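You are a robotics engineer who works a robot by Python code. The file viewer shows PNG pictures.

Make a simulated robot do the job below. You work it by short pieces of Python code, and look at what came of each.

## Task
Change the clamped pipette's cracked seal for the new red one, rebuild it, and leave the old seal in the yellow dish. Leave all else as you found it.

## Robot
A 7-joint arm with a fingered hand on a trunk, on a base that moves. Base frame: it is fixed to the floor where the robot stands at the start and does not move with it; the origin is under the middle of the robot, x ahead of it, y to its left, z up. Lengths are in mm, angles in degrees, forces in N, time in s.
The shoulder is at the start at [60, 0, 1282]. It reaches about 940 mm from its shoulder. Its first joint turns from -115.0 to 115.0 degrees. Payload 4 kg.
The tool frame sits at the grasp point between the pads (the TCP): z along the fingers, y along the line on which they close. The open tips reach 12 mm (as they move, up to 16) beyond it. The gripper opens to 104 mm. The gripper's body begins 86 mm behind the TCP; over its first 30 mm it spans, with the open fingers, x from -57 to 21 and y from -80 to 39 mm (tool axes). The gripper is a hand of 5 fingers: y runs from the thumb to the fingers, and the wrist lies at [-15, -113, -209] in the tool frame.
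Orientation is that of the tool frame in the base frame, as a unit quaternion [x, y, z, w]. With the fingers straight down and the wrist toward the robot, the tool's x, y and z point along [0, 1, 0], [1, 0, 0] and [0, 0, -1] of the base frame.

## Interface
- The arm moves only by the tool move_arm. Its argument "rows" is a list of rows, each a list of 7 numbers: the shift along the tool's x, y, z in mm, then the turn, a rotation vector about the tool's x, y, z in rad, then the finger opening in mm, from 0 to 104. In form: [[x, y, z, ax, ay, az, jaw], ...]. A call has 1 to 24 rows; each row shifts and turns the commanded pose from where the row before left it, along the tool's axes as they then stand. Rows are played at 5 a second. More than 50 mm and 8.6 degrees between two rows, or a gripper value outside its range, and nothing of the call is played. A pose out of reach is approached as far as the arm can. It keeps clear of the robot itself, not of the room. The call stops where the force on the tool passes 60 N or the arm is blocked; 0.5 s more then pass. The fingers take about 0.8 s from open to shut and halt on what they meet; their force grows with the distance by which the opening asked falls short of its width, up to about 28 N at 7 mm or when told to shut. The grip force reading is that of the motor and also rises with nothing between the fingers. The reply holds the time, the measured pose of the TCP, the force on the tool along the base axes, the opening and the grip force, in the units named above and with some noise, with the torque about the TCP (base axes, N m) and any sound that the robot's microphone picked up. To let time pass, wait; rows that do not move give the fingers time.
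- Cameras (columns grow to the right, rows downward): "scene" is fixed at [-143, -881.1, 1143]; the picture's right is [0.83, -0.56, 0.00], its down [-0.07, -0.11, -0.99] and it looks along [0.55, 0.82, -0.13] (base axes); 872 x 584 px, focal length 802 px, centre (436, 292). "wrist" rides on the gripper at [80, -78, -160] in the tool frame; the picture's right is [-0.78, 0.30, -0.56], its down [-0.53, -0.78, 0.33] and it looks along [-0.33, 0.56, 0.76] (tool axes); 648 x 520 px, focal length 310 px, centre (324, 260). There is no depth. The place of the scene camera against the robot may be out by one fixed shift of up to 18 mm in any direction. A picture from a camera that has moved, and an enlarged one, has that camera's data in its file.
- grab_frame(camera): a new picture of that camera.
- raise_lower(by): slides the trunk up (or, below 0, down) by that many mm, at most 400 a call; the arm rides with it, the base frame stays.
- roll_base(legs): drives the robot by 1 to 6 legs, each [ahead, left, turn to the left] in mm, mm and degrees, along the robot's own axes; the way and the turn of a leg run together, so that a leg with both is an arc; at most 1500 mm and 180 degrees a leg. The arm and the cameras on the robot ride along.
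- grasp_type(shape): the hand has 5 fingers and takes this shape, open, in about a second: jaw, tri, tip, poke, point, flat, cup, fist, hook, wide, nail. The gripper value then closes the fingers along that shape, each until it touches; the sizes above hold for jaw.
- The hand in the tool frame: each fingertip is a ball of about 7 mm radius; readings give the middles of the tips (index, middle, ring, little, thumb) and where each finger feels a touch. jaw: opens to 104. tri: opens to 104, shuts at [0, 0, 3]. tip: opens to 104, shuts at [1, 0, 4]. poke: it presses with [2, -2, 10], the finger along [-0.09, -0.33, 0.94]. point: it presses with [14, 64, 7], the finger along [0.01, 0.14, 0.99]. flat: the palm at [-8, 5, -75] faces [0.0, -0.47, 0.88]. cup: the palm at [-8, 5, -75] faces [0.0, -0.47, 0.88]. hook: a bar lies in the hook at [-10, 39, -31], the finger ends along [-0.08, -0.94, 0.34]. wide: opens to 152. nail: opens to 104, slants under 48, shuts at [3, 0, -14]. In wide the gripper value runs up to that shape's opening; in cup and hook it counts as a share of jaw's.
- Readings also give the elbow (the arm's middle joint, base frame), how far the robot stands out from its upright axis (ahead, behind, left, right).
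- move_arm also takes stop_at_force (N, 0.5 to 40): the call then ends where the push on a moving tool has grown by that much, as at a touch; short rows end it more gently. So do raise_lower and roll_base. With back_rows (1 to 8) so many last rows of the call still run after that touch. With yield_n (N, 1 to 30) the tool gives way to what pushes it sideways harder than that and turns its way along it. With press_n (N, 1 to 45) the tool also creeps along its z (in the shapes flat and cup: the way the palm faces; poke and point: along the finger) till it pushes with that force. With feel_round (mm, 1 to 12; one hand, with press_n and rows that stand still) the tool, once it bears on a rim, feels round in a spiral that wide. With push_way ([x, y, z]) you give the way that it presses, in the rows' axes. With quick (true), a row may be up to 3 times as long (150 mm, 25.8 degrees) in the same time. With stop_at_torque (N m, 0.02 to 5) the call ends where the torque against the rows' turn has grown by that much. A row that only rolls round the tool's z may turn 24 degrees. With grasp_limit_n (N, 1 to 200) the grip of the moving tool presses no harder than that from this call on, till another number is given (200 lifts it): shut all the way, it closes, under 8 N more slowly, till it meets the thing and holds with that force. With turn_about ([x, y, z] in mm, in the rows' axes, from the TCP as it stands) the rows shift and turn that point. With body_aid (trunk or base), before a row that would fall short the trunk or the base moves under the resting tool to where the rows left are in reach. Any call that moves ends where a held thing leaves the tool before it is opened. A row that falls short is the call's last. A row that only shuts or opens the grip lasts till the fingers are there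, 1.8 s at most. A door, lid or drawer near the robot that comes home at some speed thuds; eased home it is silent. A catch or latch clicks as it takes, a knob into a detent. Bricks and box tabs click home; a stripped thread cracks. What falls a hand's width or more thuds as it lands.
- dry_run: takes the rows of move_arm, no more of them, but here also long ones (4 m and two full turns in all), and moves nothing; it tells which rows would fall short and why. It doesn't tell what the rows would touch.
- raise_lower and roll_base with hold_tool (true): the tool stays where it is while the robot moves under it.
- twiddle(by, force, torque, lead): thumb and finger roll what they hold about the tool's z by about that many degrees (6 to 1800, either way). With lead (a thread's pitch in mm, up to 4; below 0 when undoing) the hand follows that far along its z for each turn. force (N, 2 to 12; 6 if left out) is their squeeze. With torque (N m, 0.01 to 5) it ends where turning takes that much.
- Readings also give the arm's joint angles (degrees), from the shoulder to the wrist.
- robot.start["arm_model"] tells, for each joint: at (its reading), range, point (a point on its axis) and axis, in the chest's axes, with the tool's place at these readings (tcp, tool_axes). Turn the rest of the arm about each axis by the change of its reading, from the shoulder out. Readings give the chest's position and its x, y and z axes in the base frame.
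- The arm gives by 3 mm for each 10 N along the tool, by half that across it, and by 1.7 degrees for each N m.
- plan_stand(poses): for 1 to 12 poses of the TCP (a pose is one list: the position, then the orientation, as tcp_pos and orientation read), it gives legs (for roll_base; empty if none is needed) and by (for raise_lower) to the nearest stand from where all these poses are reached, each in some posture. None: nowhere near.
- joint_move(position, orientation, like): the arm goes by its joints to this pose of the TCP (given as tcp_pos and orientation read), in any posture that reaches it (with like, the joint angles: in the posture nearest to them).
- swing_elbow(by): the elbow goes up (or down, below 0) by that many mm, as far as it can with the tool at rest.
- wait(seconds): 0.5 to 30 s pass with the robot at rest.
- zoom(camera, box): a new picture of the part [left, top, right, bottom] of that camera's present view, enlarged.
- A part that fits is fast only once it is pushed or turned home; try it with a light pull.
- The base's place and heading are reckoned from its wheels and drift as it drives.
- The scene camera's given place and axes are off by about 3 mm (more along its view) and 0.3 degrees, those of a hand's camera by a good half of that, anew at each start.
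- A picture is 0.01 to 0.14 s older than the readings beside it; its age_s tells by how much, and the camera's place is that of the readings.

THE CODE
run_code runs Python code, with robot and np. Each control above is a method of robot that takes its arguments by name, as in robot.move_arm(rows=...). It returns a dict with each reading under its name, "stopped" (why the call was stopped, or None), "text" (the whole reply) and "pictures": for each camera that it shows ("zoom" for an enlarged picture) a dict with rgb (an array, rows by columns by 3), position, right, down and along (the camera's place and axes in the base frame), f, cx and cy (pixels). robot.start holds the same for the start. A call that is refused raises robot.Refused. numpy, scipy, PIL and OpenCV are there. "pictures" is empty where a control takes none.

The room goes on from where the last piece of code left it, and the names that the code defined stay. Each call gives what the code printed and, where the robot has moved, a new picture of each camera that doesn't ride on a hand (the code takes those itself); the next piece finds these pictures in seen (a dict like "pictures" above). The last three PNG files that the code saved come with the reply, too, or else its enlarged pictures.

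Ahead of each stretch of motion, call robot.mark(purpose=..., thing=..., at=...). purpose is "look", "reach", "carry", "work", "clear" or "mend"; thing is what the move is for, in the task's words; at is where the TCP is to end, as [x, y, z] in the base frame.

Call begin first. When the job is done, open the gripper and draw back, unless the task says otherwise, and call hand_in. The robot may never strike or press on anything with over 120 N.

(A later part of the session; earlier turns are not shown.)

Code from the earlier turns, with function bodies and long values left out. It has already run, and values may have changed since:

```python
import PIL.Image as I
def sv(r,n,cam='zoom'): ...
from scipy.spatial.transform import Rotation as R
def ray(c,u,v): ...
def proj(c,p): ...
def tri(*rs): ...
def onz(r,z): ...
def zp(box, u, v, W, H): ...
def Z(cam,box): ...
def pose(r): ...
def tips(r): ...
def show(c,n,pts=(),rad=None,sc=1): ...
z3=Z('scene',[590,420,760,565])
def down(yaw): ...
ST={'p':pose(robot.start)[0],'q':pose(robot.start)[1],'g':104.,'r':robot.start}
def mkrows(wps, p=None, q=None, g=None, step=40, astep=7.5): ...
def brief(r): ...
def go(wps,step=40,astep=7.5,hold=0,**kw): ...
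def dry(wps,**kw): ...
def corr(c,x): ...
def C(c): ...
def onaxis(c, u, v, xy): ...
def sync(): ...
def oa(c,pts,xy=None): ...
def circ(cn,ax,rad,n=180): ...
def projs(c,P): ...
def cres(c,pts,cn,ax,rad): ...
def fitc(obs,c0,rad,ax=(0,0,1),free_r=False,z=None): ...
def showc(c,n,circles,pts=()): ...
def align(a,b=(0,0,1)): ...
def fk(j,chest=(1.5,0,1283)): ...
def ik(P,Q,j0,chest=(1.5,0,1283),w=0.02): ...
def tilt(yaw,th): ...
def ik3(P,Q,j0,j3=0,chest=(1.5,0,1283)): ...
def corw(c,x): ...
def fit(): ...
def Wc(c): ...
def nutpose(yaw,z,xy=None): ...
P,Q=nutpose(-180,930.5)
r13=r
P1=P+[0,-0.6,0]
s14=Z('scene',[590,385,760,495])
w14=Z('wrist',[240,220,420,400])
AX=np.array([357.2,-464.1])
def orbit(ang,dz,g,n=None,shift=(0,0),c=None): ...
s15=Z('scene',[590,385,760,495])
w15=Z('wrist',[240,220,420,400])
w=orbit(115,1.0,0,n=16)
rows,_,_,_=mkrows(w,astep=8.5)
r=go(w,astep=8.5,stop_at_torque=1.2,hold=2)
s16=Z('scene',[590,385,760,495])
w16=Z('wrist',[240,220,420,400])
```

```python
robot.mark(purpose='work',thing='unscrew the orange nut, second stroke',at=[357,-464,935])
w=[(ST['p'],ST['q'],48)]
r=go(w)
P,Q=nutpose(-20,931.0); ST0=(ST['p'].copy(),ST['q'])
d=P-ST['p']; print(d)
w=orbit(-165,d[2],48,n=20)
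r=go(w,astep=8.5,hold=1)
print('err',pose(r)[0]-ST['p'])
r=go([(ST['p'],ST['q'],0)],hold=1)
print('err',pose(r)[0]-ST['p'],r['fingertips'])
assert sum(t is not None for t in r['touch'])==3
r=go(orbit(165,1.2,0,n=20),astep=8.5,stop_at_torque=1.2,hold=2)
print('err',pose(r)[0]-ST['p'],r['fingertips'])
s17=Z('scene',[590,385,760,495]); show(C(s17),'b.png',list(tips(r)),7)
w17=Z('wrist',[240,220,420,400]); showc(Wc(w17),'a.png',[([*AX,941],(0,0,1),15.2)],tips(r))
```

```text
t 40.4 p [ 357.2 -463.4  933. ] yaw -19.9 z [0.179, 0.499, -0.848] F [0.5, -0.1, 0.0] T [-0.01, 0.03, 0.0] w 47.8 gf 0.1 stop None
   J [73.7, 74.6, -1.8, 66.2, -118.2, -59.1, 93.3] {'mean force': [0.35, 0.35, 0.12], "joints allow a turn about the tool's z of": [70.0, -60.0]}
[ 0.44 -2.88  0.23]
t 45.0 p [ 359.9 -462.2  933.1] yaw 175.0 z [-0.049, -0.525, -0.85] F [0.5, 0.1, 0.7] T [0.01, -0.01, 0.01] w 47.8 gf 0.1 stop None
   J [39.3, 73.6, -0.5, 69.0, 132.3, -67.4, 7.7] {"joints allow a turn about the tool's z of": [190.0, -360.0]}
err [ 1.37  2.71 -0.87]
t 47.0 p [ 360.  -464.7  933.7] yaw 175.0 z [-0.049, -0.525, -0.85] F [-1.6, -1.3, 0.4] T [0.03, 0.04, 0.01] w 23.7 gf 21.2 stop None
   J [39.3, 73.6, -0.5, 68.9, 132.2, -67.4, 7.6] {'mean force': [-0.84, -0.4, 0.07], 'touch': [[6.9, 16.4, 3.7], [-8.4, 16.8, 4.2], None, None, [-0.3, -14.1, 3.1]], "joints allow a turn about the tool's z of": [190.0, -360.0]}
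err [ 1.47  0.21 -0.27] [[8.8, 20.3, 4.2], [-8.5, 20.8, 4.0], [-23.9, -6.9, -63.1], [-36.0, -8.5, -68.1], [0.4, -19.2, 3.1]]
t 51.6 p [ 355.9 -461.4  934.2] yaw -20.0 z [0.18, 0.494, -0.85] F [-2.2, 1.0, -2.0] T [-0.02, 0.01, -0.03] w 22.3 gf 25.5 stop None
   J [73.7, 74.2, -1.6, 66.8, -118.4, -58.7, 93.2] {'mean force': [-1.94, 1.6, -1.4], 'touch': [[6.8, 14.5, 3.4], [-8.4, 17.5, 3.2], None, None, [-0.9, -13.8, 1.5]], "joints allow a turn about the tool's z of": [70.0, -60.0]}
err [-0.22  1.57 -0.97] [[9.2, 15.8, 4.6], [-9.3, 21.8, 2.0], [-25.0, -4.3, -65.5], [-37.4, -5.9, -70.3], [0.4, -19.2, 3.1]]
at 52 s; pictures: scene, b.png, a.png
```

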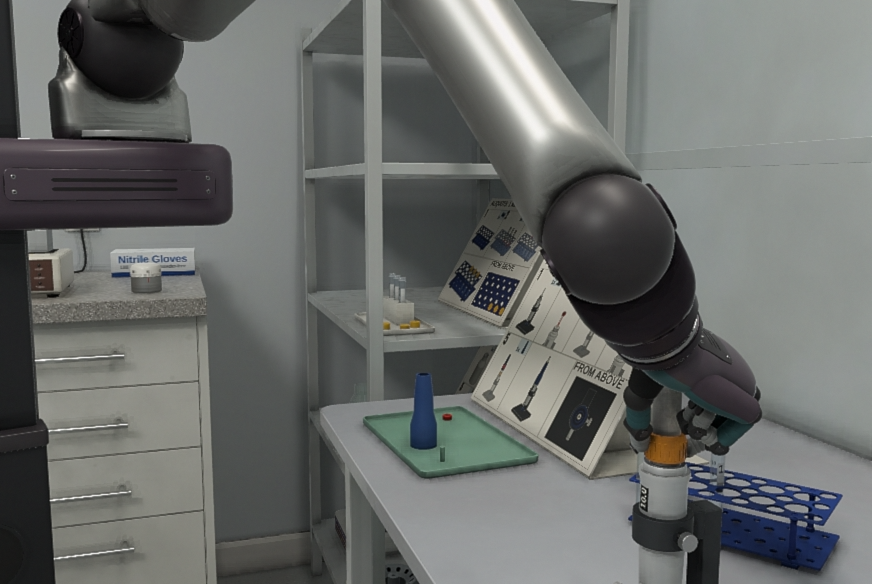

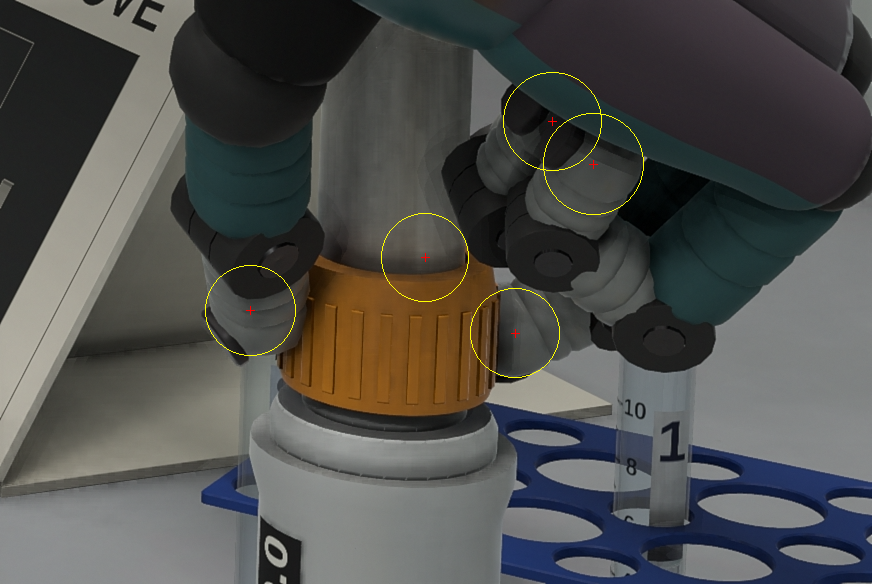

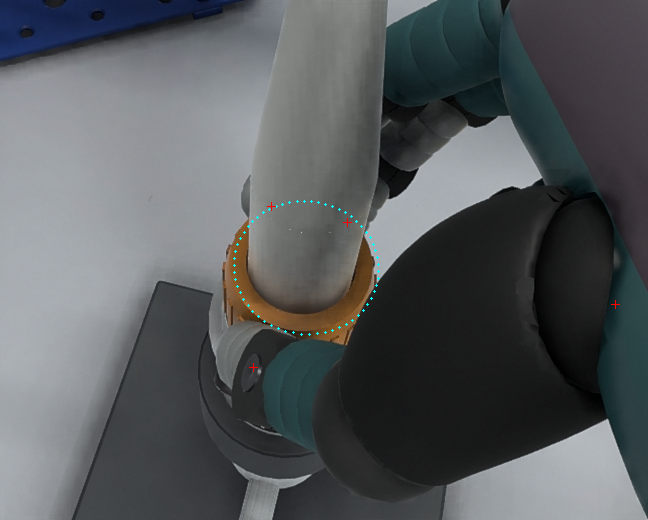

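```python
pc=ST['p'].copy(); qc=ST['q']
r=go([(pc+[0.5,-1.0,10],qc,0)],step=2,stop_at_force=5,hold=2)
print(r['fingertips'])
s18=Z('scene',[590,385,760,495]); show(C(s18),'b.png',list(tips(r)),7)
w18=Z('wrist',[240,220,420,400]); showc(Wc(w18),'a.png',[([*AX,941],(0,0,1),15.2)],tips(r))
```

```text
t 52.9 p [ 355.9 -461.2  934.5] yaw -19.9 z [0.18, 0.497, -0.849] F [-2.7, 2.6, -3.9] T [0.0, -0.02, -0.02] w 21.5 gf 26.1 stop stopped in row 4: the force on the tool changed by as much as was asked; the commanded pose now lies on the row's line, as far along as the tool got
   J [73.6, 74.3, -1.9, 66.7, -118.1, -59.0, 93.2] {'touch': [[7.0, 13.9, 2.9], [-7.9, 16.9, 3.8], None, None, [-0.3, -14.0, 2.4]], "joints allow a turn about the tool's z of": [70.0, -60.0], 'stopped in row 4': "the force on the tool changed by as much as was asked; the commanded pose now lies on the row's line, as far along as the tool got"}
[[9.2, 15.8, 4.6], [-9.3, 21.8, 2.0], [-25.0, -4.3, -65.5], [-37.4, -5.9, -70.3], [0.4, -19.2, 3.1]]
at 53 s; pictures: scene, b.png, a.png
```

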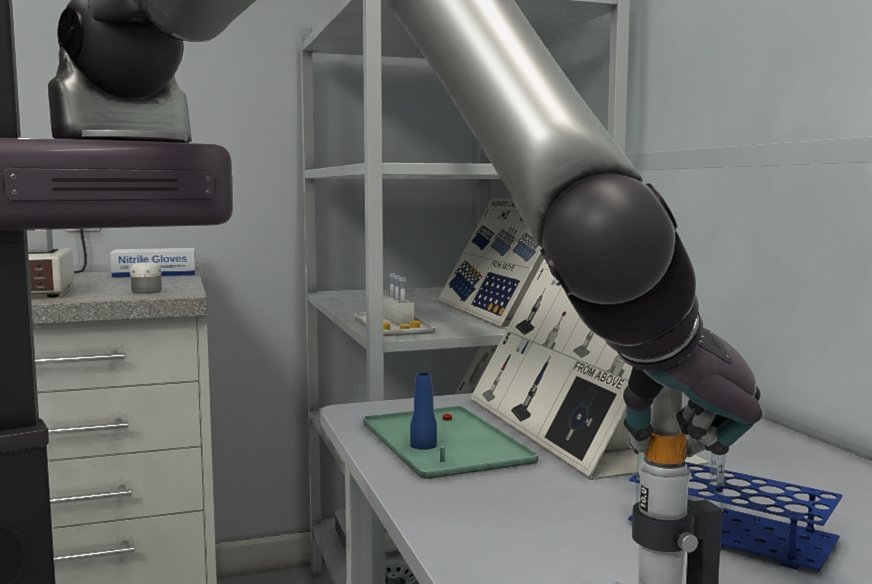

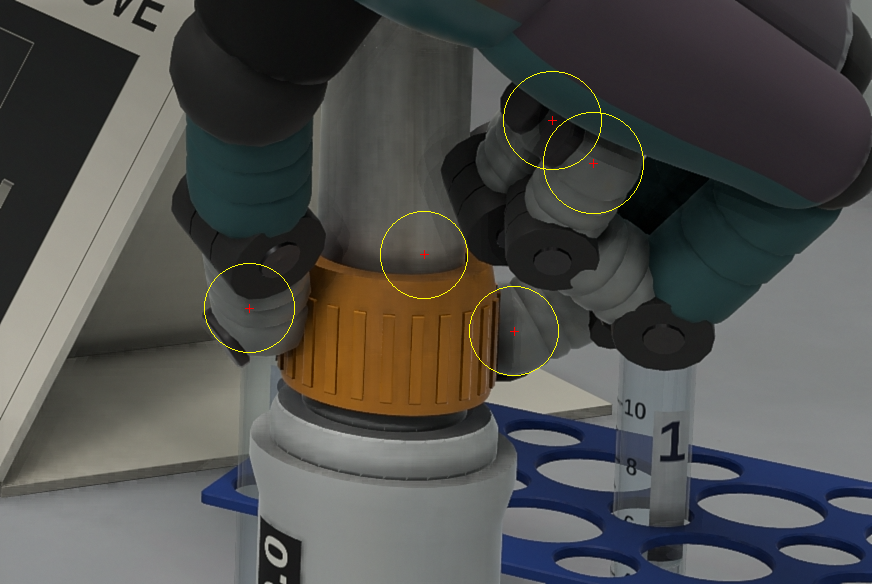

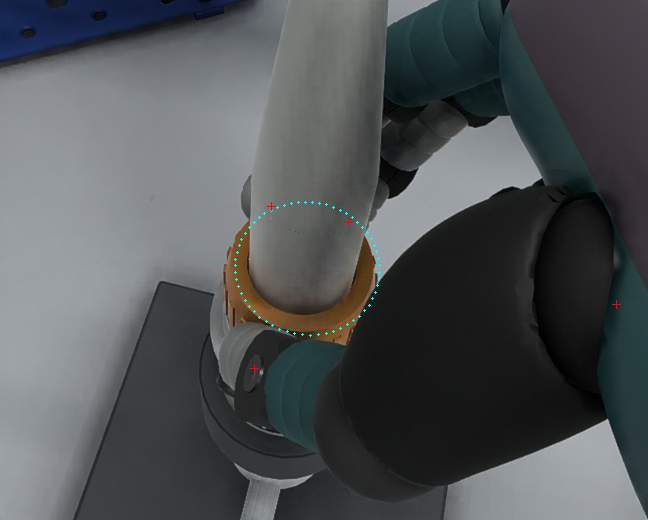

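```python
robot.mark(purpose='work',thing='unscrew the orange nut, third stroke',at=[357,-464,936])
ST['p']=pc+[0,0,0.3]; ST['q']=qc
r=go([(ST['p'],ST['q'],48)])
print('err',pose(r)[0]-ST['p'])
def sweep(y0,y1,z0,z1,g,n=None,blend=True):
    n=n or int(np.ceil(abs(y1-y0)/8.3)); w=[]
    d=ST['p']-nutpose(y0,z0)[0]
    for i in range(1,n+1):
        t=i/n; P,Q=nutpose(y0+(y1-y0)*t,z0+(z1-z0)*t); w.append((P+d*(1-t),Q,g))
    return w
TIPC=np.array([-0.7,0.3,3.5])
r=go(sweep(-20,-185,931.5,931.7,48,n=20),astep=8.5,hold=1)
print('err',pose(r)[0]-ST['p'])
r=go([(ST['p'],ST['q'],0)],hold=1)
print('err',pose(r)[0]-ST['p'],r['fingertips'])
assert sum(t is not None for t in r['touch'])==3
r=go(sweep(-185,-20,931.7,933.7,0,n=20),astep=8.5,stop_at_torque=1.2,hold=2)
print('err',pose(r)[0]-ST['p'],r['fingertips'])
s17=Z('scene',[590,385,760,495]); show(C(s17),'b.png',list(tips(r)),7)
w17=Z('wrist',[240,220,420,400]); showc(Wc(w17),'a.png',[([*AX,941],(0,0,1),15.2)],tips(r))
```

```text
t 55.0 p [ 356.4 -461.   934.5] yaw -19.7 z [0.174, 0.498, -0.849] F [0.6, -0.2, 0.1] T [-0.03, -0.02, 0.01] w 48.2 gf 0.0 stop None
   J [73.5, 74.3, -2.0, 66.7, -118.2, -59.0, 93.4] {'mean force': [-0.57, 0.3, -0.63], "joints allow a turn about the tool's z of": [70.0, -60.0]}
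err [ 0.28  1.97 -0.97]
t 59.9 p [ 358.2 -460.8  934.3] yaw 175.1 z [-0.049, -0.526, -0.849] F [0.0, 0.6, -0.6] T [-0.05, -0.04, -0.02] w 48.2 gf 0.0 stop None
   J [38.8, 73.1, -1.2, 69.8, 132.8, -67.0, 7.7] {"joints allow a turn about the tool's z of": [190.0, -360.0]}
err [ 0.59  2.07 -0.74]
t 62.0 p [ 359.  -461.2  935. ] yaw 175.1 z [-0.049, -0.526, -0.849] F [1.2, -0.8, 1.0] T [0.03, 0.03, -0.01] w 23.8 gf 25.9 stop None
   J [38.8, 73.2, -1.2, 69.6, 132.7, -67.0, 7.5] {'mean force': [0.08, -0.01, 0.51], 'touch': [[7.0, 16.8, 2.6], [-6.7, 15.8, 5.7], None, None, [-0.2, -14.4, 3.2]], "joints allow a turn about the tool's z of": [190.0, -360.0]}
err [ 1.39  1.67 -0.04] [[8.7, 20.6, 3.3], [-9.4, 19.6, 3.2], [-25.1, -6.3, -61.0], [-35.4, -7.0, -65.4], [0.1, -18.4, 3.3]]
t 66.6 p [ 355.4 -466.   935.5] yaw -20.1 z [0.183, 0.494, -0.85] F [-2.1, -3.0, -1.9] T [-0.07, -0.1, -0.03] w 22.9 gf 26.0 stop None
   J [73.5, 74.4, -2.5, 66.2, -117.5, -59.5, 93.0] {'mean force': [-2.41, -2.13, -0.59], 'touch': [[6.1, 17.5, 2.6], [-6.9, 16.0, 5.4], None, None, [-0.1, -13.5, 3.5]], "joints allow a turn about the tool's z of": [70.0, -50.0]}
err [-1.09 -0.82 -1.54] [[8.1, 20.3, 3.2], [-9.8, 18.8, 4.1], [-24.8, -3.6, -65.7], [-36.0, -6.0, -71.1], [0.8, -18.9, 3.1]]
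at 67 s; pictures: scene, b.png, a.png
```

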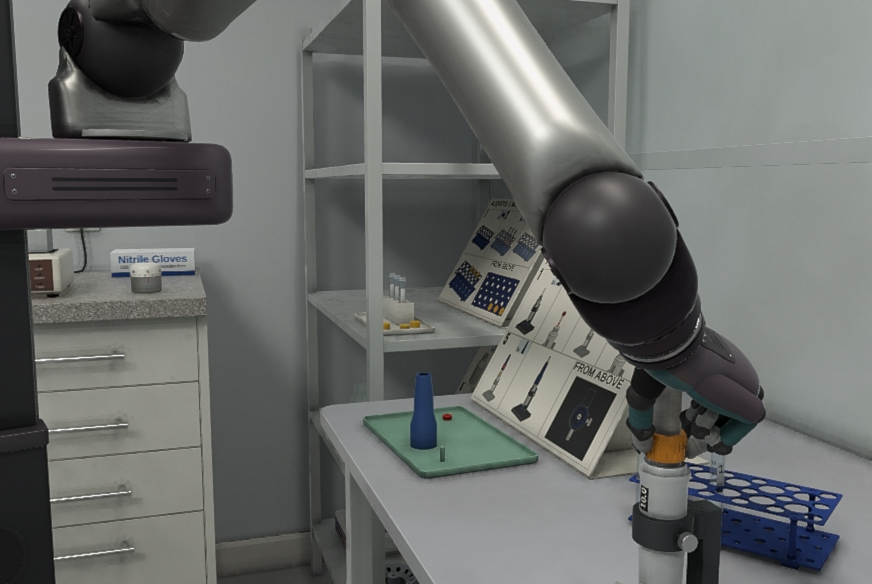

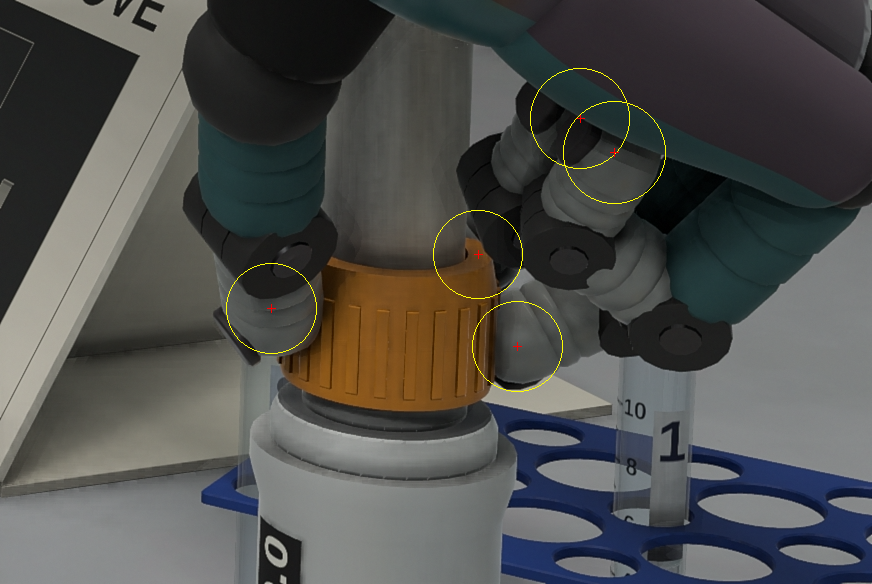

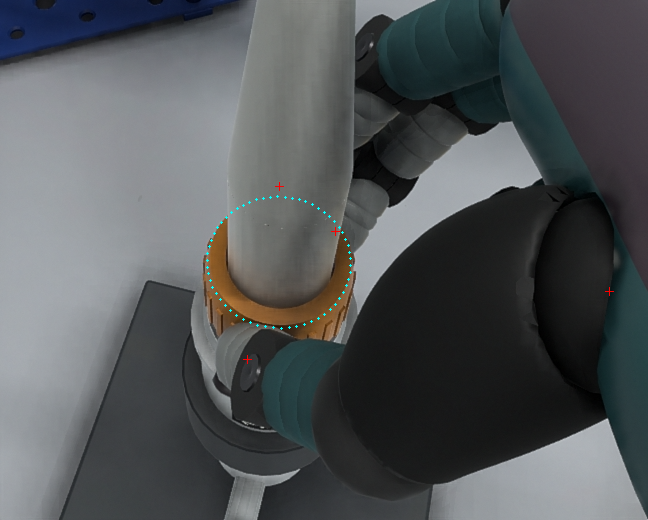

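```python
robot.mark(purpose='work',thing='unscrew the orange nut, fourth stroke',at=[357,-464,938])
r=go([(ST['p']+[0,0,-1.2],ST['q'],48)])
print('err',pose(r)[0]-ST['p'])
r=go(sweep(-20,-185,932.5,932.5,48,n=20),astep=8.5,hold=1)
print('err',pose(r)[0]-ST['p'])
r=go([(ST['p'],ST['q'],0)],hold=1)
print('err',pose(r)[0]-ST['p'],r['fingertips'])
assert sum(t is not None for t in r['touch'])==3
r=go(sweep(-185,-20,932.5,935.5,0,n=20),astep=8.5,stop_at_torque=1.2,hold=2)
print('err',pose(r)[0]-ST['p'],r['fingertips'])
s17=Z('scene',[590,385,760,495]); show(C(s17),'b.png',list(tips(r)),7)
w17=Z('wrist',[240,220,420,400]); showc(Wc(w17),'a.png',[([*AX,941],(0,0,1),15.2)],tips(r))
```

```text
t 67.5 p [ 357.4 -463.9  935.9] yaw -19.8 z [0.181, 0.499, -0.848] F [-0.1, 1.5, -0.5] T [-0.01, -0.01, -0.05] w 48.5 gf 0.1 stop None
   J [73.2, 74.6, -2.7, 66.0, -117.4, -59.7, 93.2] {"joints allow a turn about the tool's z of": [70.0, -60.0]}
err [0.91 1.28 0.06]
t 72.3 p [ 358.3 -461.8  934.8] yaw 175.0 z [-0.049, -0.525, -0.85] F [0.0, -0.1, -0.3] T [-0.03, 0.02, 0.05] w 48.8 gf 0.2 stop None
   J [39.1, 72.9, -0.8, 70.0, 132.5, -66.9, 7.8] {"joints allow a turn about the tool's z of": [190.0, -360.0]}
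err [ 0.69  1.07 -1.04]
t 74.4 p [ 358.4 -461.5  934.3] yaw 175.2 z [-0.045, -0.525, -0.85] F [-0.1, -1.0, -0.1] T [0.0, 0.05, -0.02] w 23.6 gf 26.2 stop None
   J [39.0, 73.0, -0.8, 70.0, 132.4, -66.9, 7.8] {'mean force': [-0.36, 0.3, 0.07], 'touch': [[8.1, 15.7, 4.4], [-7.6, 14.5, 6.3], None, None, [-0.4, -15.1, 3.4]], "joints allow a turn about the tool's z of": [190.0, -360.0]}
err [ 0.79  1.37 -1.54] [[9.0, 19.7, 4.2], [-9.6, 18.0, 3.9], [-24.5, -6.0, -61.4], [-36.2, -7.0, -66.5], [-0.4, -18.6, 2.4]]
t 79.1 p [ 357.1 -465.3  936.6] yaw -19.9 z [0.179, 0.499, -0.848] F [-0.2, -4.4, -4.2] T [-0.07, -0.03, 0.0] w 22.9 gf 26.3 stop None
   J [73.3, 74.1, -2.6, 66.2, -117.8, -59.7, 93.6] {'mean force': [-1.83, -4.29, -3.78], 'touch': [[7.2, 15.6, 3.9], [-7.3, 14.8, 6.7], None, None, [-1.3, -14.8, 3.4]], "joints allow a turn about the tool's z of": [70.0, -60.0]}
err [ 0.61 -0.12 -2.24] [[8.0, 18.2, 4.4], [-9.6, 18.0, 3.9], [-24.7, -4.8, -66.0], [-35.9, -5.2, -70.6], [-1.8, -18.8, 1.6]]
at 79 s; pictures: scene, b.png, a.png
```

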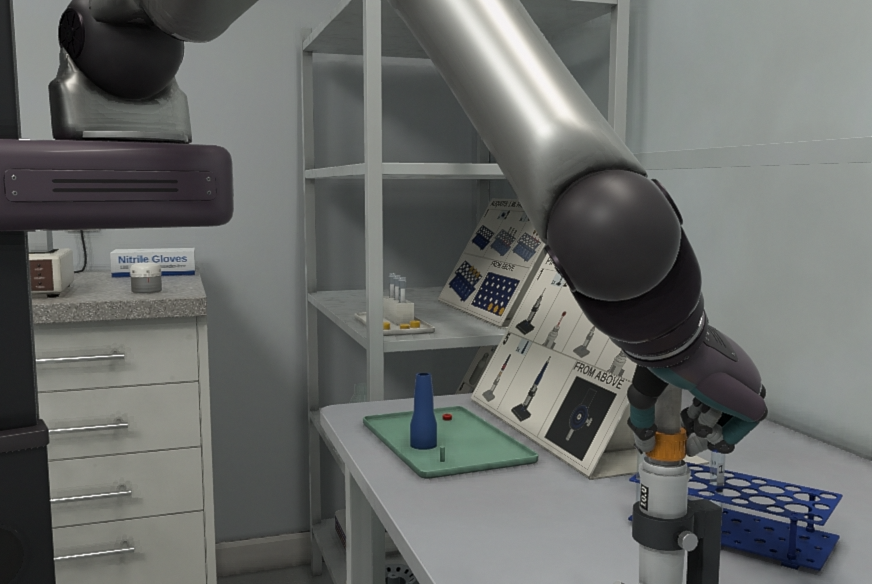

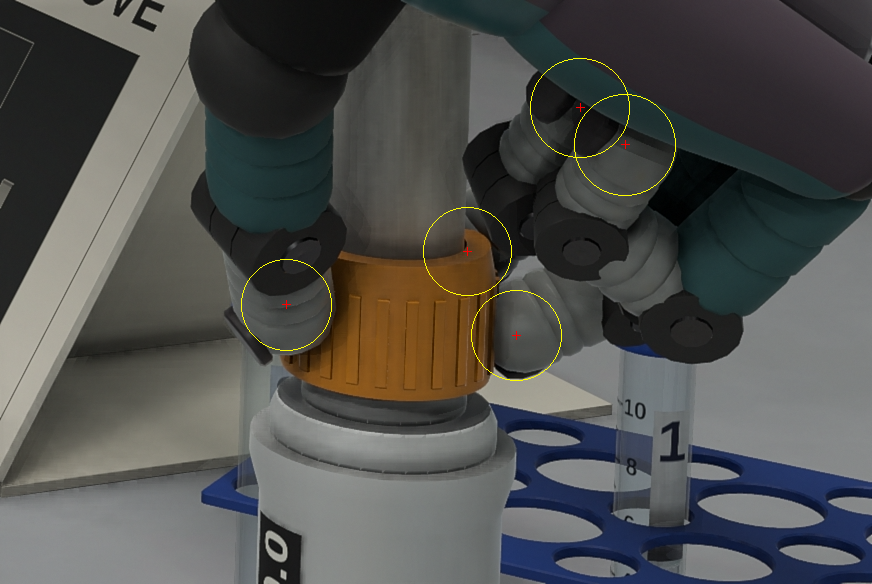

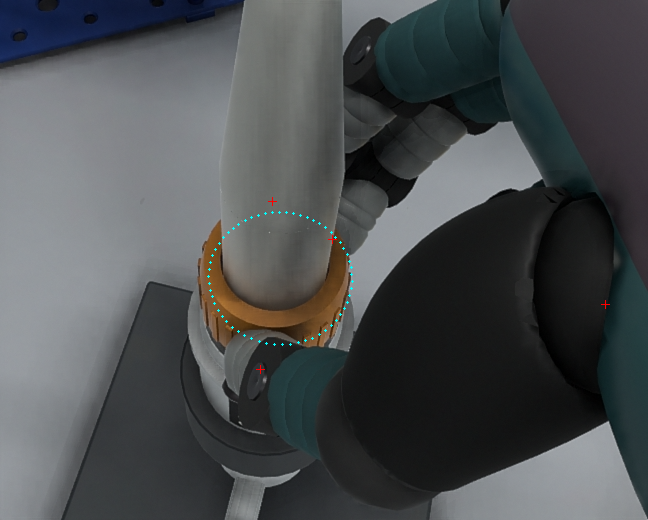

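```python
s19=Z('scene',[590,420,760,565])
a=z3['rgb'].astype(float); b=s19['rgb'].astype(float)
I.fromarray(np.dstack([a[...,1],b[...,1],b[...,1]]).astype(np.uint8)).save('a.png')
import cv2
def shift(a,b,box,m=25):
    l,t,rr,bb=box; A=cv2.cvtColor(a,cv2.COLOR_RGB2GRAY)[t:bb,l:rr]; B=cv2.cvtColor(b,cv2.COLOR_RGB2GRAY)[max(t-m,0):bb+m,max(l-m,0):rr+m]
    M=cv2.matchTemplate(B,A,cv2.TM_CCOEFF_NORMED); _,mx,_,loc=cv2.minMaxLoc(M); return loc[0]-min(m,l),loc[1]-min(m,t),round(mx,2)
print('label',shift(z3['rgb'],s19['rgb'],(295,255,335,375)),'knob',shift(z3['rgb'],s19['rgb'],(440,445,535,540)),'rack',shift(z3['rgb'],s19['rgb'],(680,220,840,380)))
W19=robot.grab_frame(camera='wrist')['pictures']['wrist']; show(W19,'b.png',sc=1.5)
```

```text
label (0, -4, 0.97) knob (0, -5, 0.98) rack (0, 0, 1.0)
at 79 s; pictures: a.png, b.png
```

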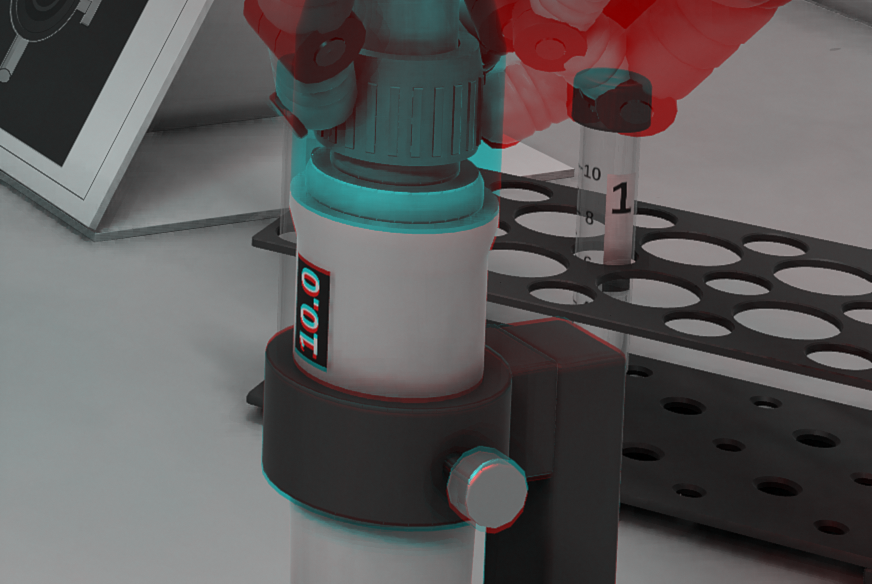

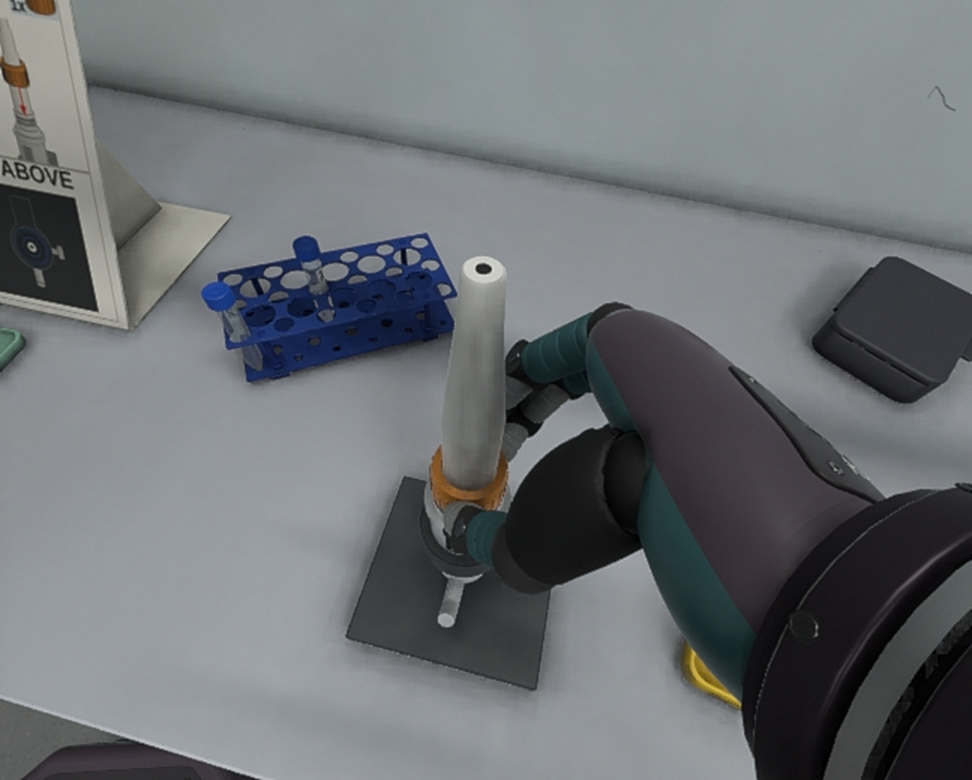

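```python
robot.mark(purpose='work',thing='unscrew the orange nut, fifth stroke',at=[357,-464,938])
ST['p']=ST['p']+[0.7,1.5,-0.6]
r=go([(nutpose(-20,933.2)[0],ST['q'],0),(nutpose(-20,933.2)[0],ST['q'],48)])
print('err',pose(r)[0]-ST['p'])
TIPC=np.array([0,0.3,3.5])
r=go(sweep(-20,-185,933.2,932.7,48,n=20),astep=8.5,hold=1)
print('err',pose(r)[0]-ST['p'])
s19=Z('scene',[590,420,760,565])
print('label',shift(z3['rgb'],s19['rgb'],(295,255,335,375)),'knob',shift(z3['rgb'],s19['rgb'],(440,445,535,540)))
r=go([(ST['p'],ST['q'],0)],hold=1)
print('err',pose(r)[0]-ST['p'],r['fingertips'])
assert sum(t is not None for t in r['touch'])==3
r=go(sweep(-185,-20,932.7,935.0,0,n=20),astep=8.5,stop_at_torque=1.2,hold=2)
print('err',pose(r)[0]-ST['p'],r['fingertips'])
s17=Z('scene',[590,385,760,495]); show(C(s17),'b.png',list(tips(r)),7)
w17=Z('wrist',[240,220,420,400]); showc(Wc(w17),'a.png',[([*AX,942],(0,0,1),15.2)],tips(r))
```

```text
t 80.7 p [ 355.8 -465.9  937.4] yaw -19.9 z [0.181, 0.501, -0.846] F [-0.3, -0.6, 1.1] T [-0.01, 0.0, 0.0] w 48.9 gf 0.0 stop None
   J [73.1, 74.6, -3.0, 65.5, -117.7, -60.3, 93.9] {"joints allow a turn about the tool's z of": [70.0, -50.0]}
err [-0.69 -0.72  0.86]
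t 85.3 p [ 358.6 -461.6  935.2] yaw 174.9 z [-0.045, -0.526, -0.849] F [-0.6, -0.3, 0.4] T [-0.02, -0.02, 0.02] w 48.9 gf 0.1 stop None
   J [38.8, 72.9, -1.5, 69.9, 133.1, -66.5, 7.5] {"joints allow a turn about the tool's z of": [190.0, -360.0]}
err [ 0.94  0.68 -0.47]
label (2, -1, 0.97) knob (2, -1, 0.99)
t 87.6 p [ 358.  -461.8  934.6] yaw 175.1 z [-0.046, -0.528, -0.848] F [-1.9, -0.7, -0.1] T [0.05, -0.01, 0.04] w 21.8 gf 26.5 stop None
   J [38.8, 73.0, -1.5, 69.8, 133.1, -66.5, 7.5] {'mean force': [-1.05, -0.37, 0.08], 'touch': [[7.1, 14.0, 2.8], [-7.6, 15.0, 5.3], None, None, [0.6, -16.2, 2.4]], "joints allow a turn about the tool's z of": [190.0, -360.0]}
err [ 0.34  0.48 -1.07] [[9.1, 17.3, 4.1], [-9.9, 19.1, 4.1], [-25.1, -4.9, -63.3], [-35.6, -5.6, -69.1], [-0.5, -20.6, 3.4]]
t 92.4 p [ 358.2 -466.5  936.3] yaw -19.8 z [0.176, 0.502, -0.847] F [5.2, 2.4, -0.4] T [-0.13, -0.1, -0.01] w 20.2 gf 26.0 stop None
   J [73.3, 74.6, -2.6, 65.4, -118.2, -59.9, 94.2] {'mean force': [3.66, 2.61, -1.56], 'touch': [[6.9, 15.4, 3.0], [-7.6, 15.1, 3.4], None, None, [0.1, -15.4, 2.1]], "joints allow a turn about the tool's z of": [70.0, -50.0]}
err [ 1.92 -0.76 -1.67] [[8.4, 17.5, 3.9], [-9.6, 18.1, 4.2], [-24.5, -5.2, -65.5], [-36.6, -4.8, -70.8], [-0.5, -20.6, 3.4]]
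at 92 s; pictures: scene, b.png, a.png
```

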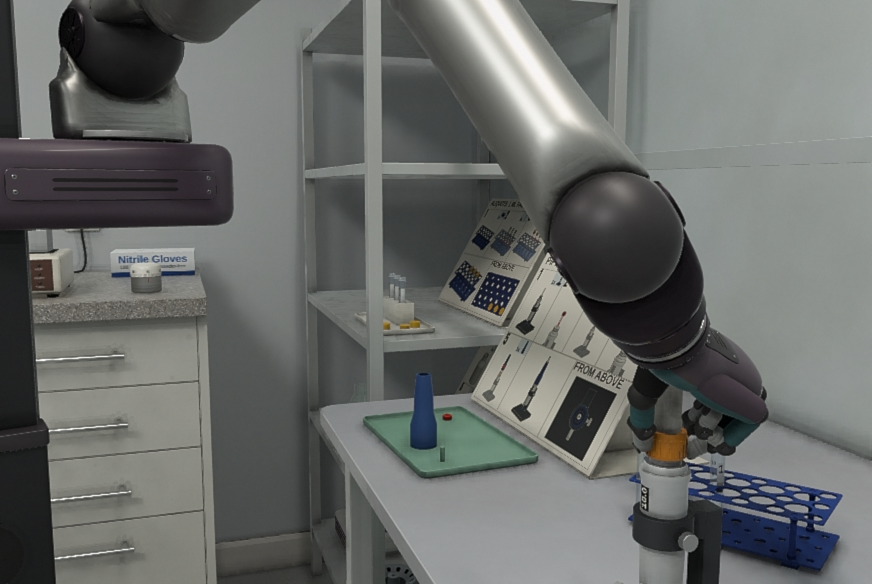

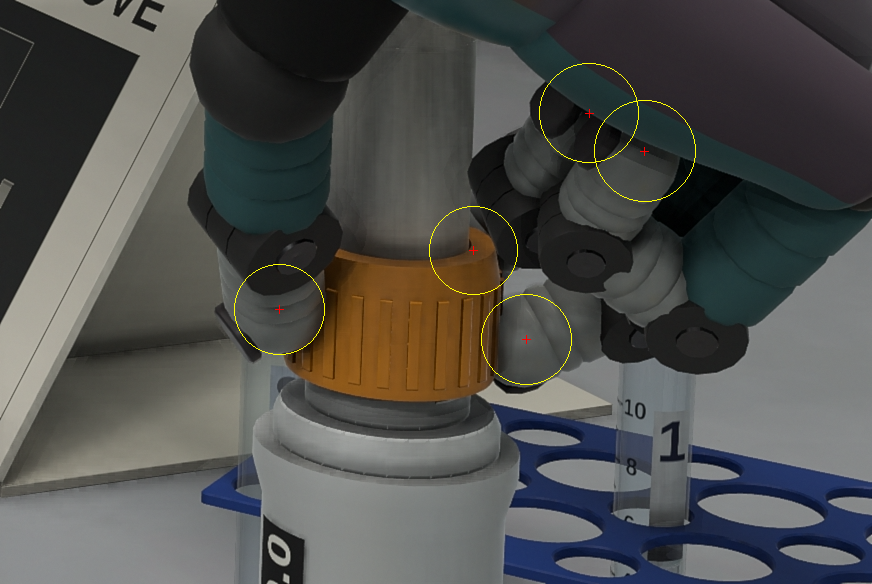

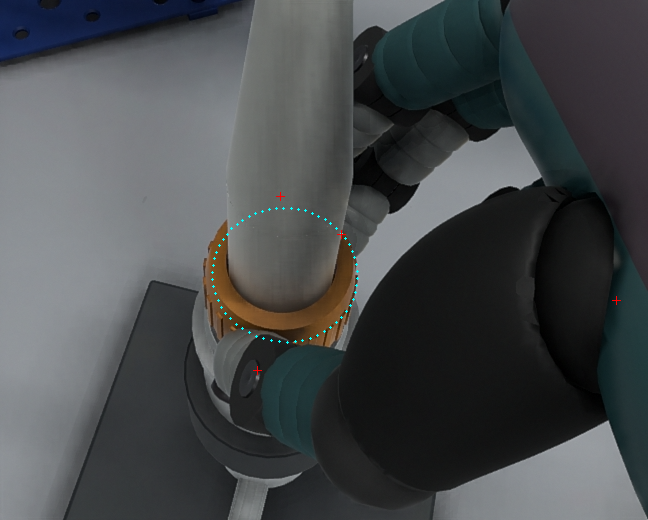

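```python
pc=ST['p']+[1.7,1.1,0]; qc=ST['q']
r=go([(pc,qc,0),(pc+[0,0,8],qc,0)],step=2,stop_at_force=6,hold=2)
print(r['fingertips'])
s18=Z('scene',[590,385,760,495]); show(C(s18),'b.png',list(tips(r)),7)
w18=Z('wrist',[240,220,420,400]); showc(Wc(w18),'a.png',[([*AX,942],(0,0,1),15.2)],tips(r))
```

```text
t 94.0 p [ 357.6 -465.5  937. ] yaw -19.8 z [0.173, 0.5, -0.849] F [0.0, 1.5, -1.9] T [-0.1, 0.03, -0.02] w 19.8 gf 25.6 stop stopped in row 5: the force on the tool changed by as much as was asked; the commanded pose now lies on the row's line, as far along as the tool got
   J [73.0, 74.4, -2.9, 65.9, -117.7, -59.8, 93.8] {'touch': [[5.9, 15.3, 2.8], [-9.6, 15.4, 5.0], None, None, [-1.6, -15.0, 1.6]], "joints allow a turn about the tool's z of": [70.0, -60.0], 'stopped in row 5': "the force on the tool changed by as much as was asked; the commanded pose now lies on the row's line, as far along as the tool got"}
[[7.6, 17.1, 4.7], [-10.3, 18.5, 4.5], [-24.5, -5.2, -65.5], [-36.6, -4.8, -70.8], [-2.2, -20.7, 1.6]]
at 94 s; pictures: scene, b.png, a.png
```

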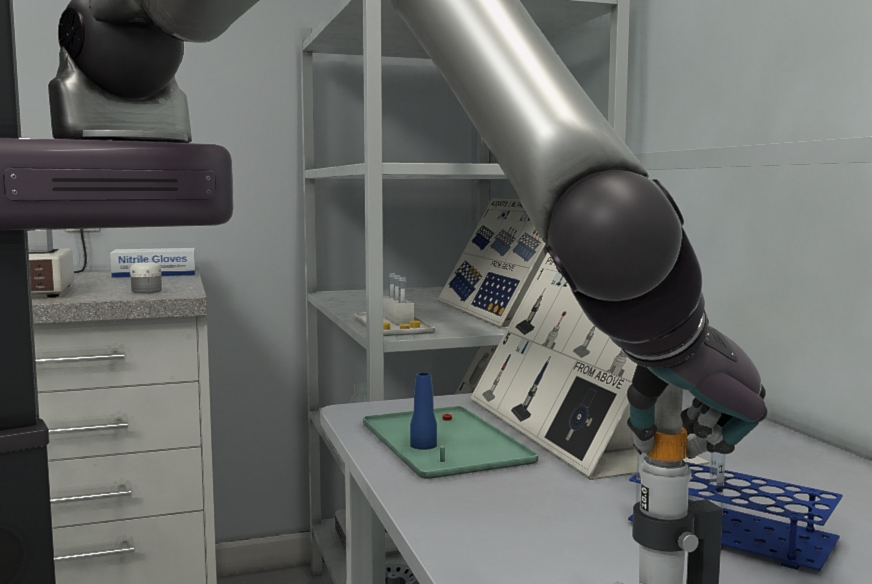

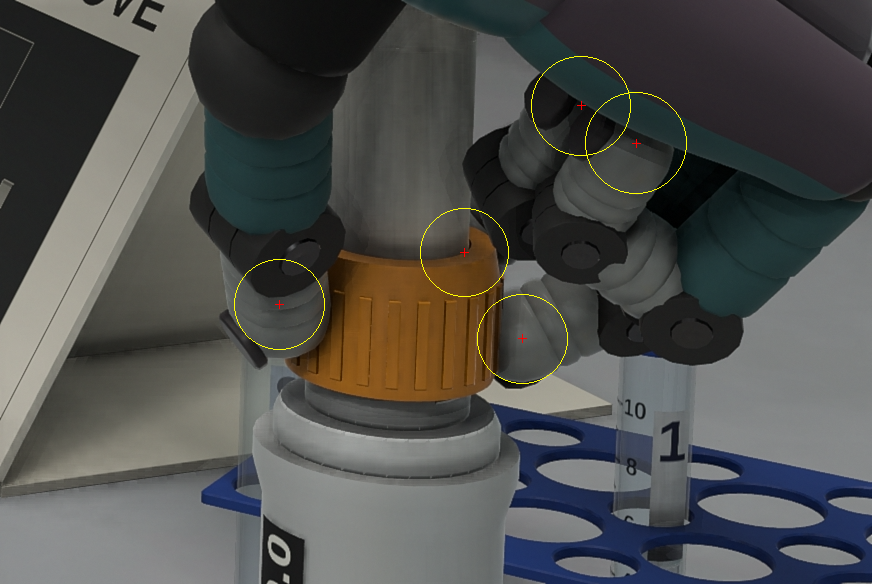

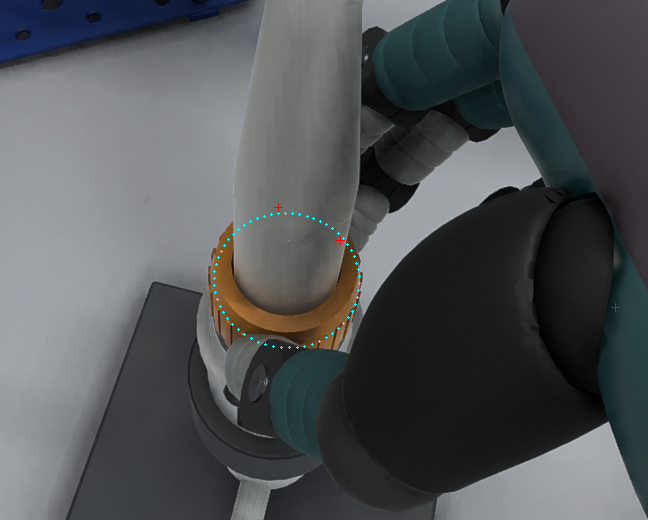

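```python
robot.mark(purpose='work',thing='unscrew the orange nut, sixth stroke',at=[358,-464,939])
ST['p']=np.array([pc[0],pc[1],938.0]); ST['q']=qc
AX=np.array([357.9,-464.2]); TIPC=np.array([0.5,0.0,3.5])
def stroke(z0,dz):
    r=go([(ST['p'],ST['q'],48)])
    print('err',pose(r)[0]-ST['p'])
    r=go(sweep(-20,-185,z0,z0,48,n=20),astep=8.5,hold=1)
    print('err',pose(r)[0]-ST['p'])
    s19=Z('scene',[590,420,760,565])
    print('label',shift(z3['rgb'],s19['rgb'],(295,255,335,375)),'knob',shift(z3['rgb'],s19['rgb'],(440,445,535,540)))
    r=go([(ST['p'],ST['q'],0)],hold=1)
    print('err',pose(r)[0]-ST['p'],r['fingertips'])
    assert sum(t is not None for t in r['touch'])==3
    r=go(sweep(-185,-20,z0,z0+dz,0,n=20),astep=8.5,stop_at_torque=1.2,hold=2)
    print('err',pose(r)[0]-ST['p'],r['fingertips'])
    s17=Z('scene',[590,385,760,495]); show(C(s17),'b.png',list(tips(r)),7)
    w17=Z('wrist',[240,220,420,400]); showc(Wc(w17),'a.png',[([*AX,942],(0,0,1),15.2)],tips(r))
    return r
r=stroke(933.7,2.8)
```

```text
t 95.7 p [ 357.8 -465.1  938.4] yaw -19.7 z [0.177, 0.5, -0.848] F [0.6, -0.5, -0.4] T [-0.03, -0.01, 0.01] w 47.8 gf 0.0 stop None
   J [72.9, 74.5, -2.9, 65.6, -117.8, -60.1, 94.1] {'mean force': [0.18, 0.05, -0.78], "joints allow a turn about the tool's z of": [70.0, -60.0]}
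err [-0.18 -0.46  0.4 ]
t 100.3 p [ 357.2 -462.9  934.3] yaw 174.8 z [-0.048, -0.529, -0.847] F [0.3, 0.5, -0.2] T [-0.02, -0.01, 0.01] w 47.8 gf 0.1 stop None
   J [38.1, 73.2, -2.5, 69.7, 134.1, -66.3, 7.2] {"joints allow a turn about the tool's z of": [190.0, -360.0]}
err [-0.9  -0.97 -2.1 ]
label (3, -1, 0.95) knob (2, -1, 0.99)
t 102.0 p [ 358.3 -463.3  934.6] yaw 174.9 z [-0.048, -0.528, -0.848] F [0.8, -1.3, 0.0] T [0.0, 0.03, 0.0] w 21.8 gf 25.9 stop None
   J [38.1, 73.2, -2.5, 69.6, 134.0, -66.3, 7.1] {'mean force': [0.33, -0.51, -0.11], 'touch': [[7.3, 15.4, 3.4], [-8.7, 14.7, 3.4], None, None, [-1.4, -15.5, 3.5]], "joints allow a turn about the tool's z of": [190.0, -360.0]}
err [ 0.2  -1.37 -1.8 ] [[8.3, 18.3, 3.5], [-9.2, 19.0, 2.4], [-25.4, -6.3, -61.3], [-35.8, -6.9, -66.5], [-0.7, -20.0, 2.9]]
t 106.9 p [ 356.1 -464.1  935.7] yaw -20.0 z [0.171, 0.497, -0.851] F [4.1, 4.5, 0.5] T [-0.04, -0.04, 0.02] w 20.9 gf 26.0 stop None
   J [72.6, 74.7, -3.7, 65.7, -117.2, -60.0, 93.8] {'mean force': [4.08, 4.12, 0.0], 'touch': [[8.2, 15.3, 2.6], [-9.2, 15.6, 4.5], None, None, [-1.4, -15.0, 2.3]], "joints allow a turn about the tool's z of": [70.0, -50.0]}
err [-1.02  2.24 -3.5 ] [[9.2, 18.2, 3.9], [-9.5, 20.2, 4.1], [-25.0, -4.9, -65.4], [-37.0, -6.2, -70.6], [0.2, -18.8, 3.1]]
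at 107 s; pictures: scene, b.png, a.png
```

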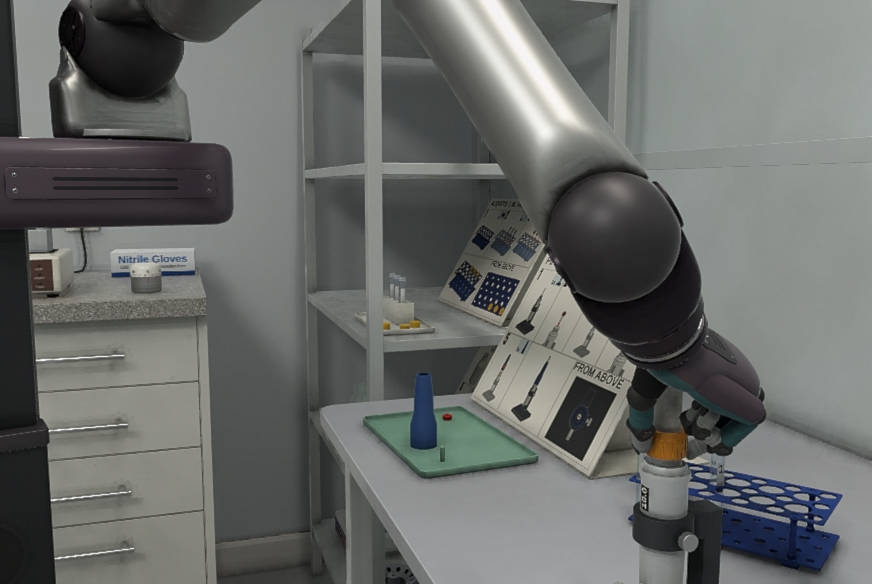

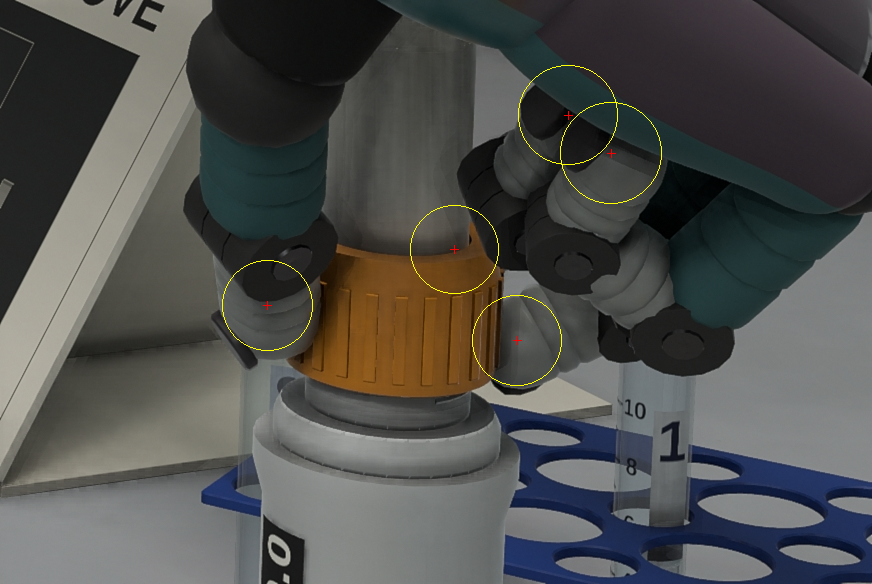

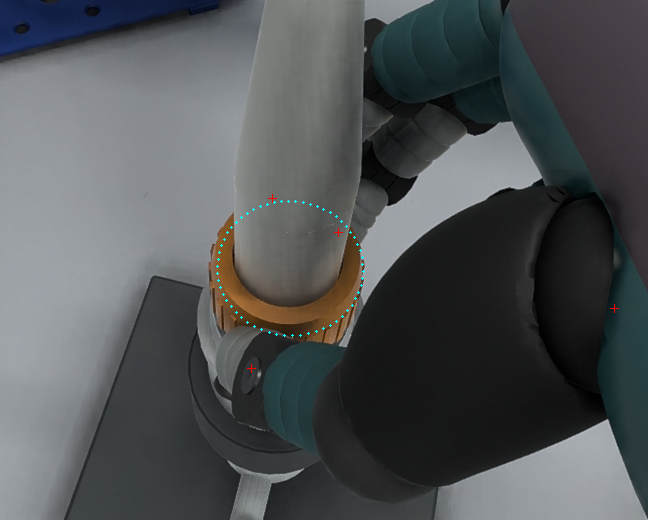

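```python
robot.mark(purpose='work',thing='unscrew the orange nut, seventh stroke',at=[358,-464,940])
ST['p']=ST['p']+[-0.6,-0.7,-1.7]; AX=np.array([358.1,-463.8]); TIPC=np.array([0.3,0.0,3.5])
r=stroke(934.3,3.0)
```

```text
t 109.0 p [ 355.6 -464.3  935.8] yaw -20.1 z [0.172, 0.5, -0.849] F [0.2, -0.4, -0.1] T [-0.01, 0.03, -0.04] w 49.0 gf 0.1 stop None
   J [72.5, 74.7, -3.9, 65.7, -117.0, -60.0, 93.8] {'mean force': [1.28, 0.36, 0.58], "joints allow a turn about the tool's z of": [70.0, -60.0]}
err [-0.92  2.74 -1.7 ]
t 113.7 p [ 357.7 -462.8  937.1] yaw 174.8 z [-0.049, -0.525, -0.85] F [-0.1, 0.5, 0.5] T [-0.01, 0.01, 0.0] w 49.0 gf 0.1 stop None
   J [37.9, 73.1, -2.9, 69.6, 134.8, -66.3, 6.7] {"joints allow a turn about the tool's z of": [190.0, -360.0]}
err [-0.58 -1.1  -0.01]
label (2, -1, 0.96) knob (2, -1, 0.99)
t 115.8 p [ 357.3 -462.4  936.7] yaw 174.9 z [-0.049, -0.525, -0.85] F [-2.6, 0.2, 0.0] T [0.04, 0.03, 0.04] w 24.0 gf 26.8 stop None
   J [37.8, 73.1, -2.9, 69.7, 134.7, -66.3, 6.7] {'mean force': [-1.26, 0.29, 0.02], 'touch': [[8.0, 15.4, 2.4], [-7.5, 14.9, 5.0], None, None, [1.3, -16.1, 2.9]], "joints allow a turn about the tool's z of": [190.0, -360.0]}
err [-0.98 -0.7  -0.41] [[9.3, 19.4, 4.3], [-8.5, 18.3, 3.7], [-25.6, -7.7, -62.3], [-36.3, -8.3, -68.2], [0.2, -19.8, 2.1]]
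t 120.9 p [ 357.4 -464.7  940.7] yaw -19.9 z [0.179, 0.501, -0.847] F [-0.5, -2.0, 0.1] T [-0.03, 0.03, -0.01] w 22.7 gf 26.0 stop None
   J [72.0, 74.3, -4.7, 65.8, -115.9, -61.0, 93.5] {'mean force': [-0.81, -1.57, 0.53], 'touch': [[8.1, 14.8, 3.9], [-7.1, 14.4, 6.1], None, None, [-0.3, -16.0, 3.6]], "joints allow a turn about the tool's z of": [70.0, -60.0]}
err [0.02 1.08 0.59] [[8.0, 18.8, 4.1], [-9.4, 18.8, 4.1], [-24.4, -4.4, -65.9], [-36.9, -5.5, -71.6], [0.2, -19.8, 2.1]]
at 121 s; pictures: scene, b.png, a.png
```

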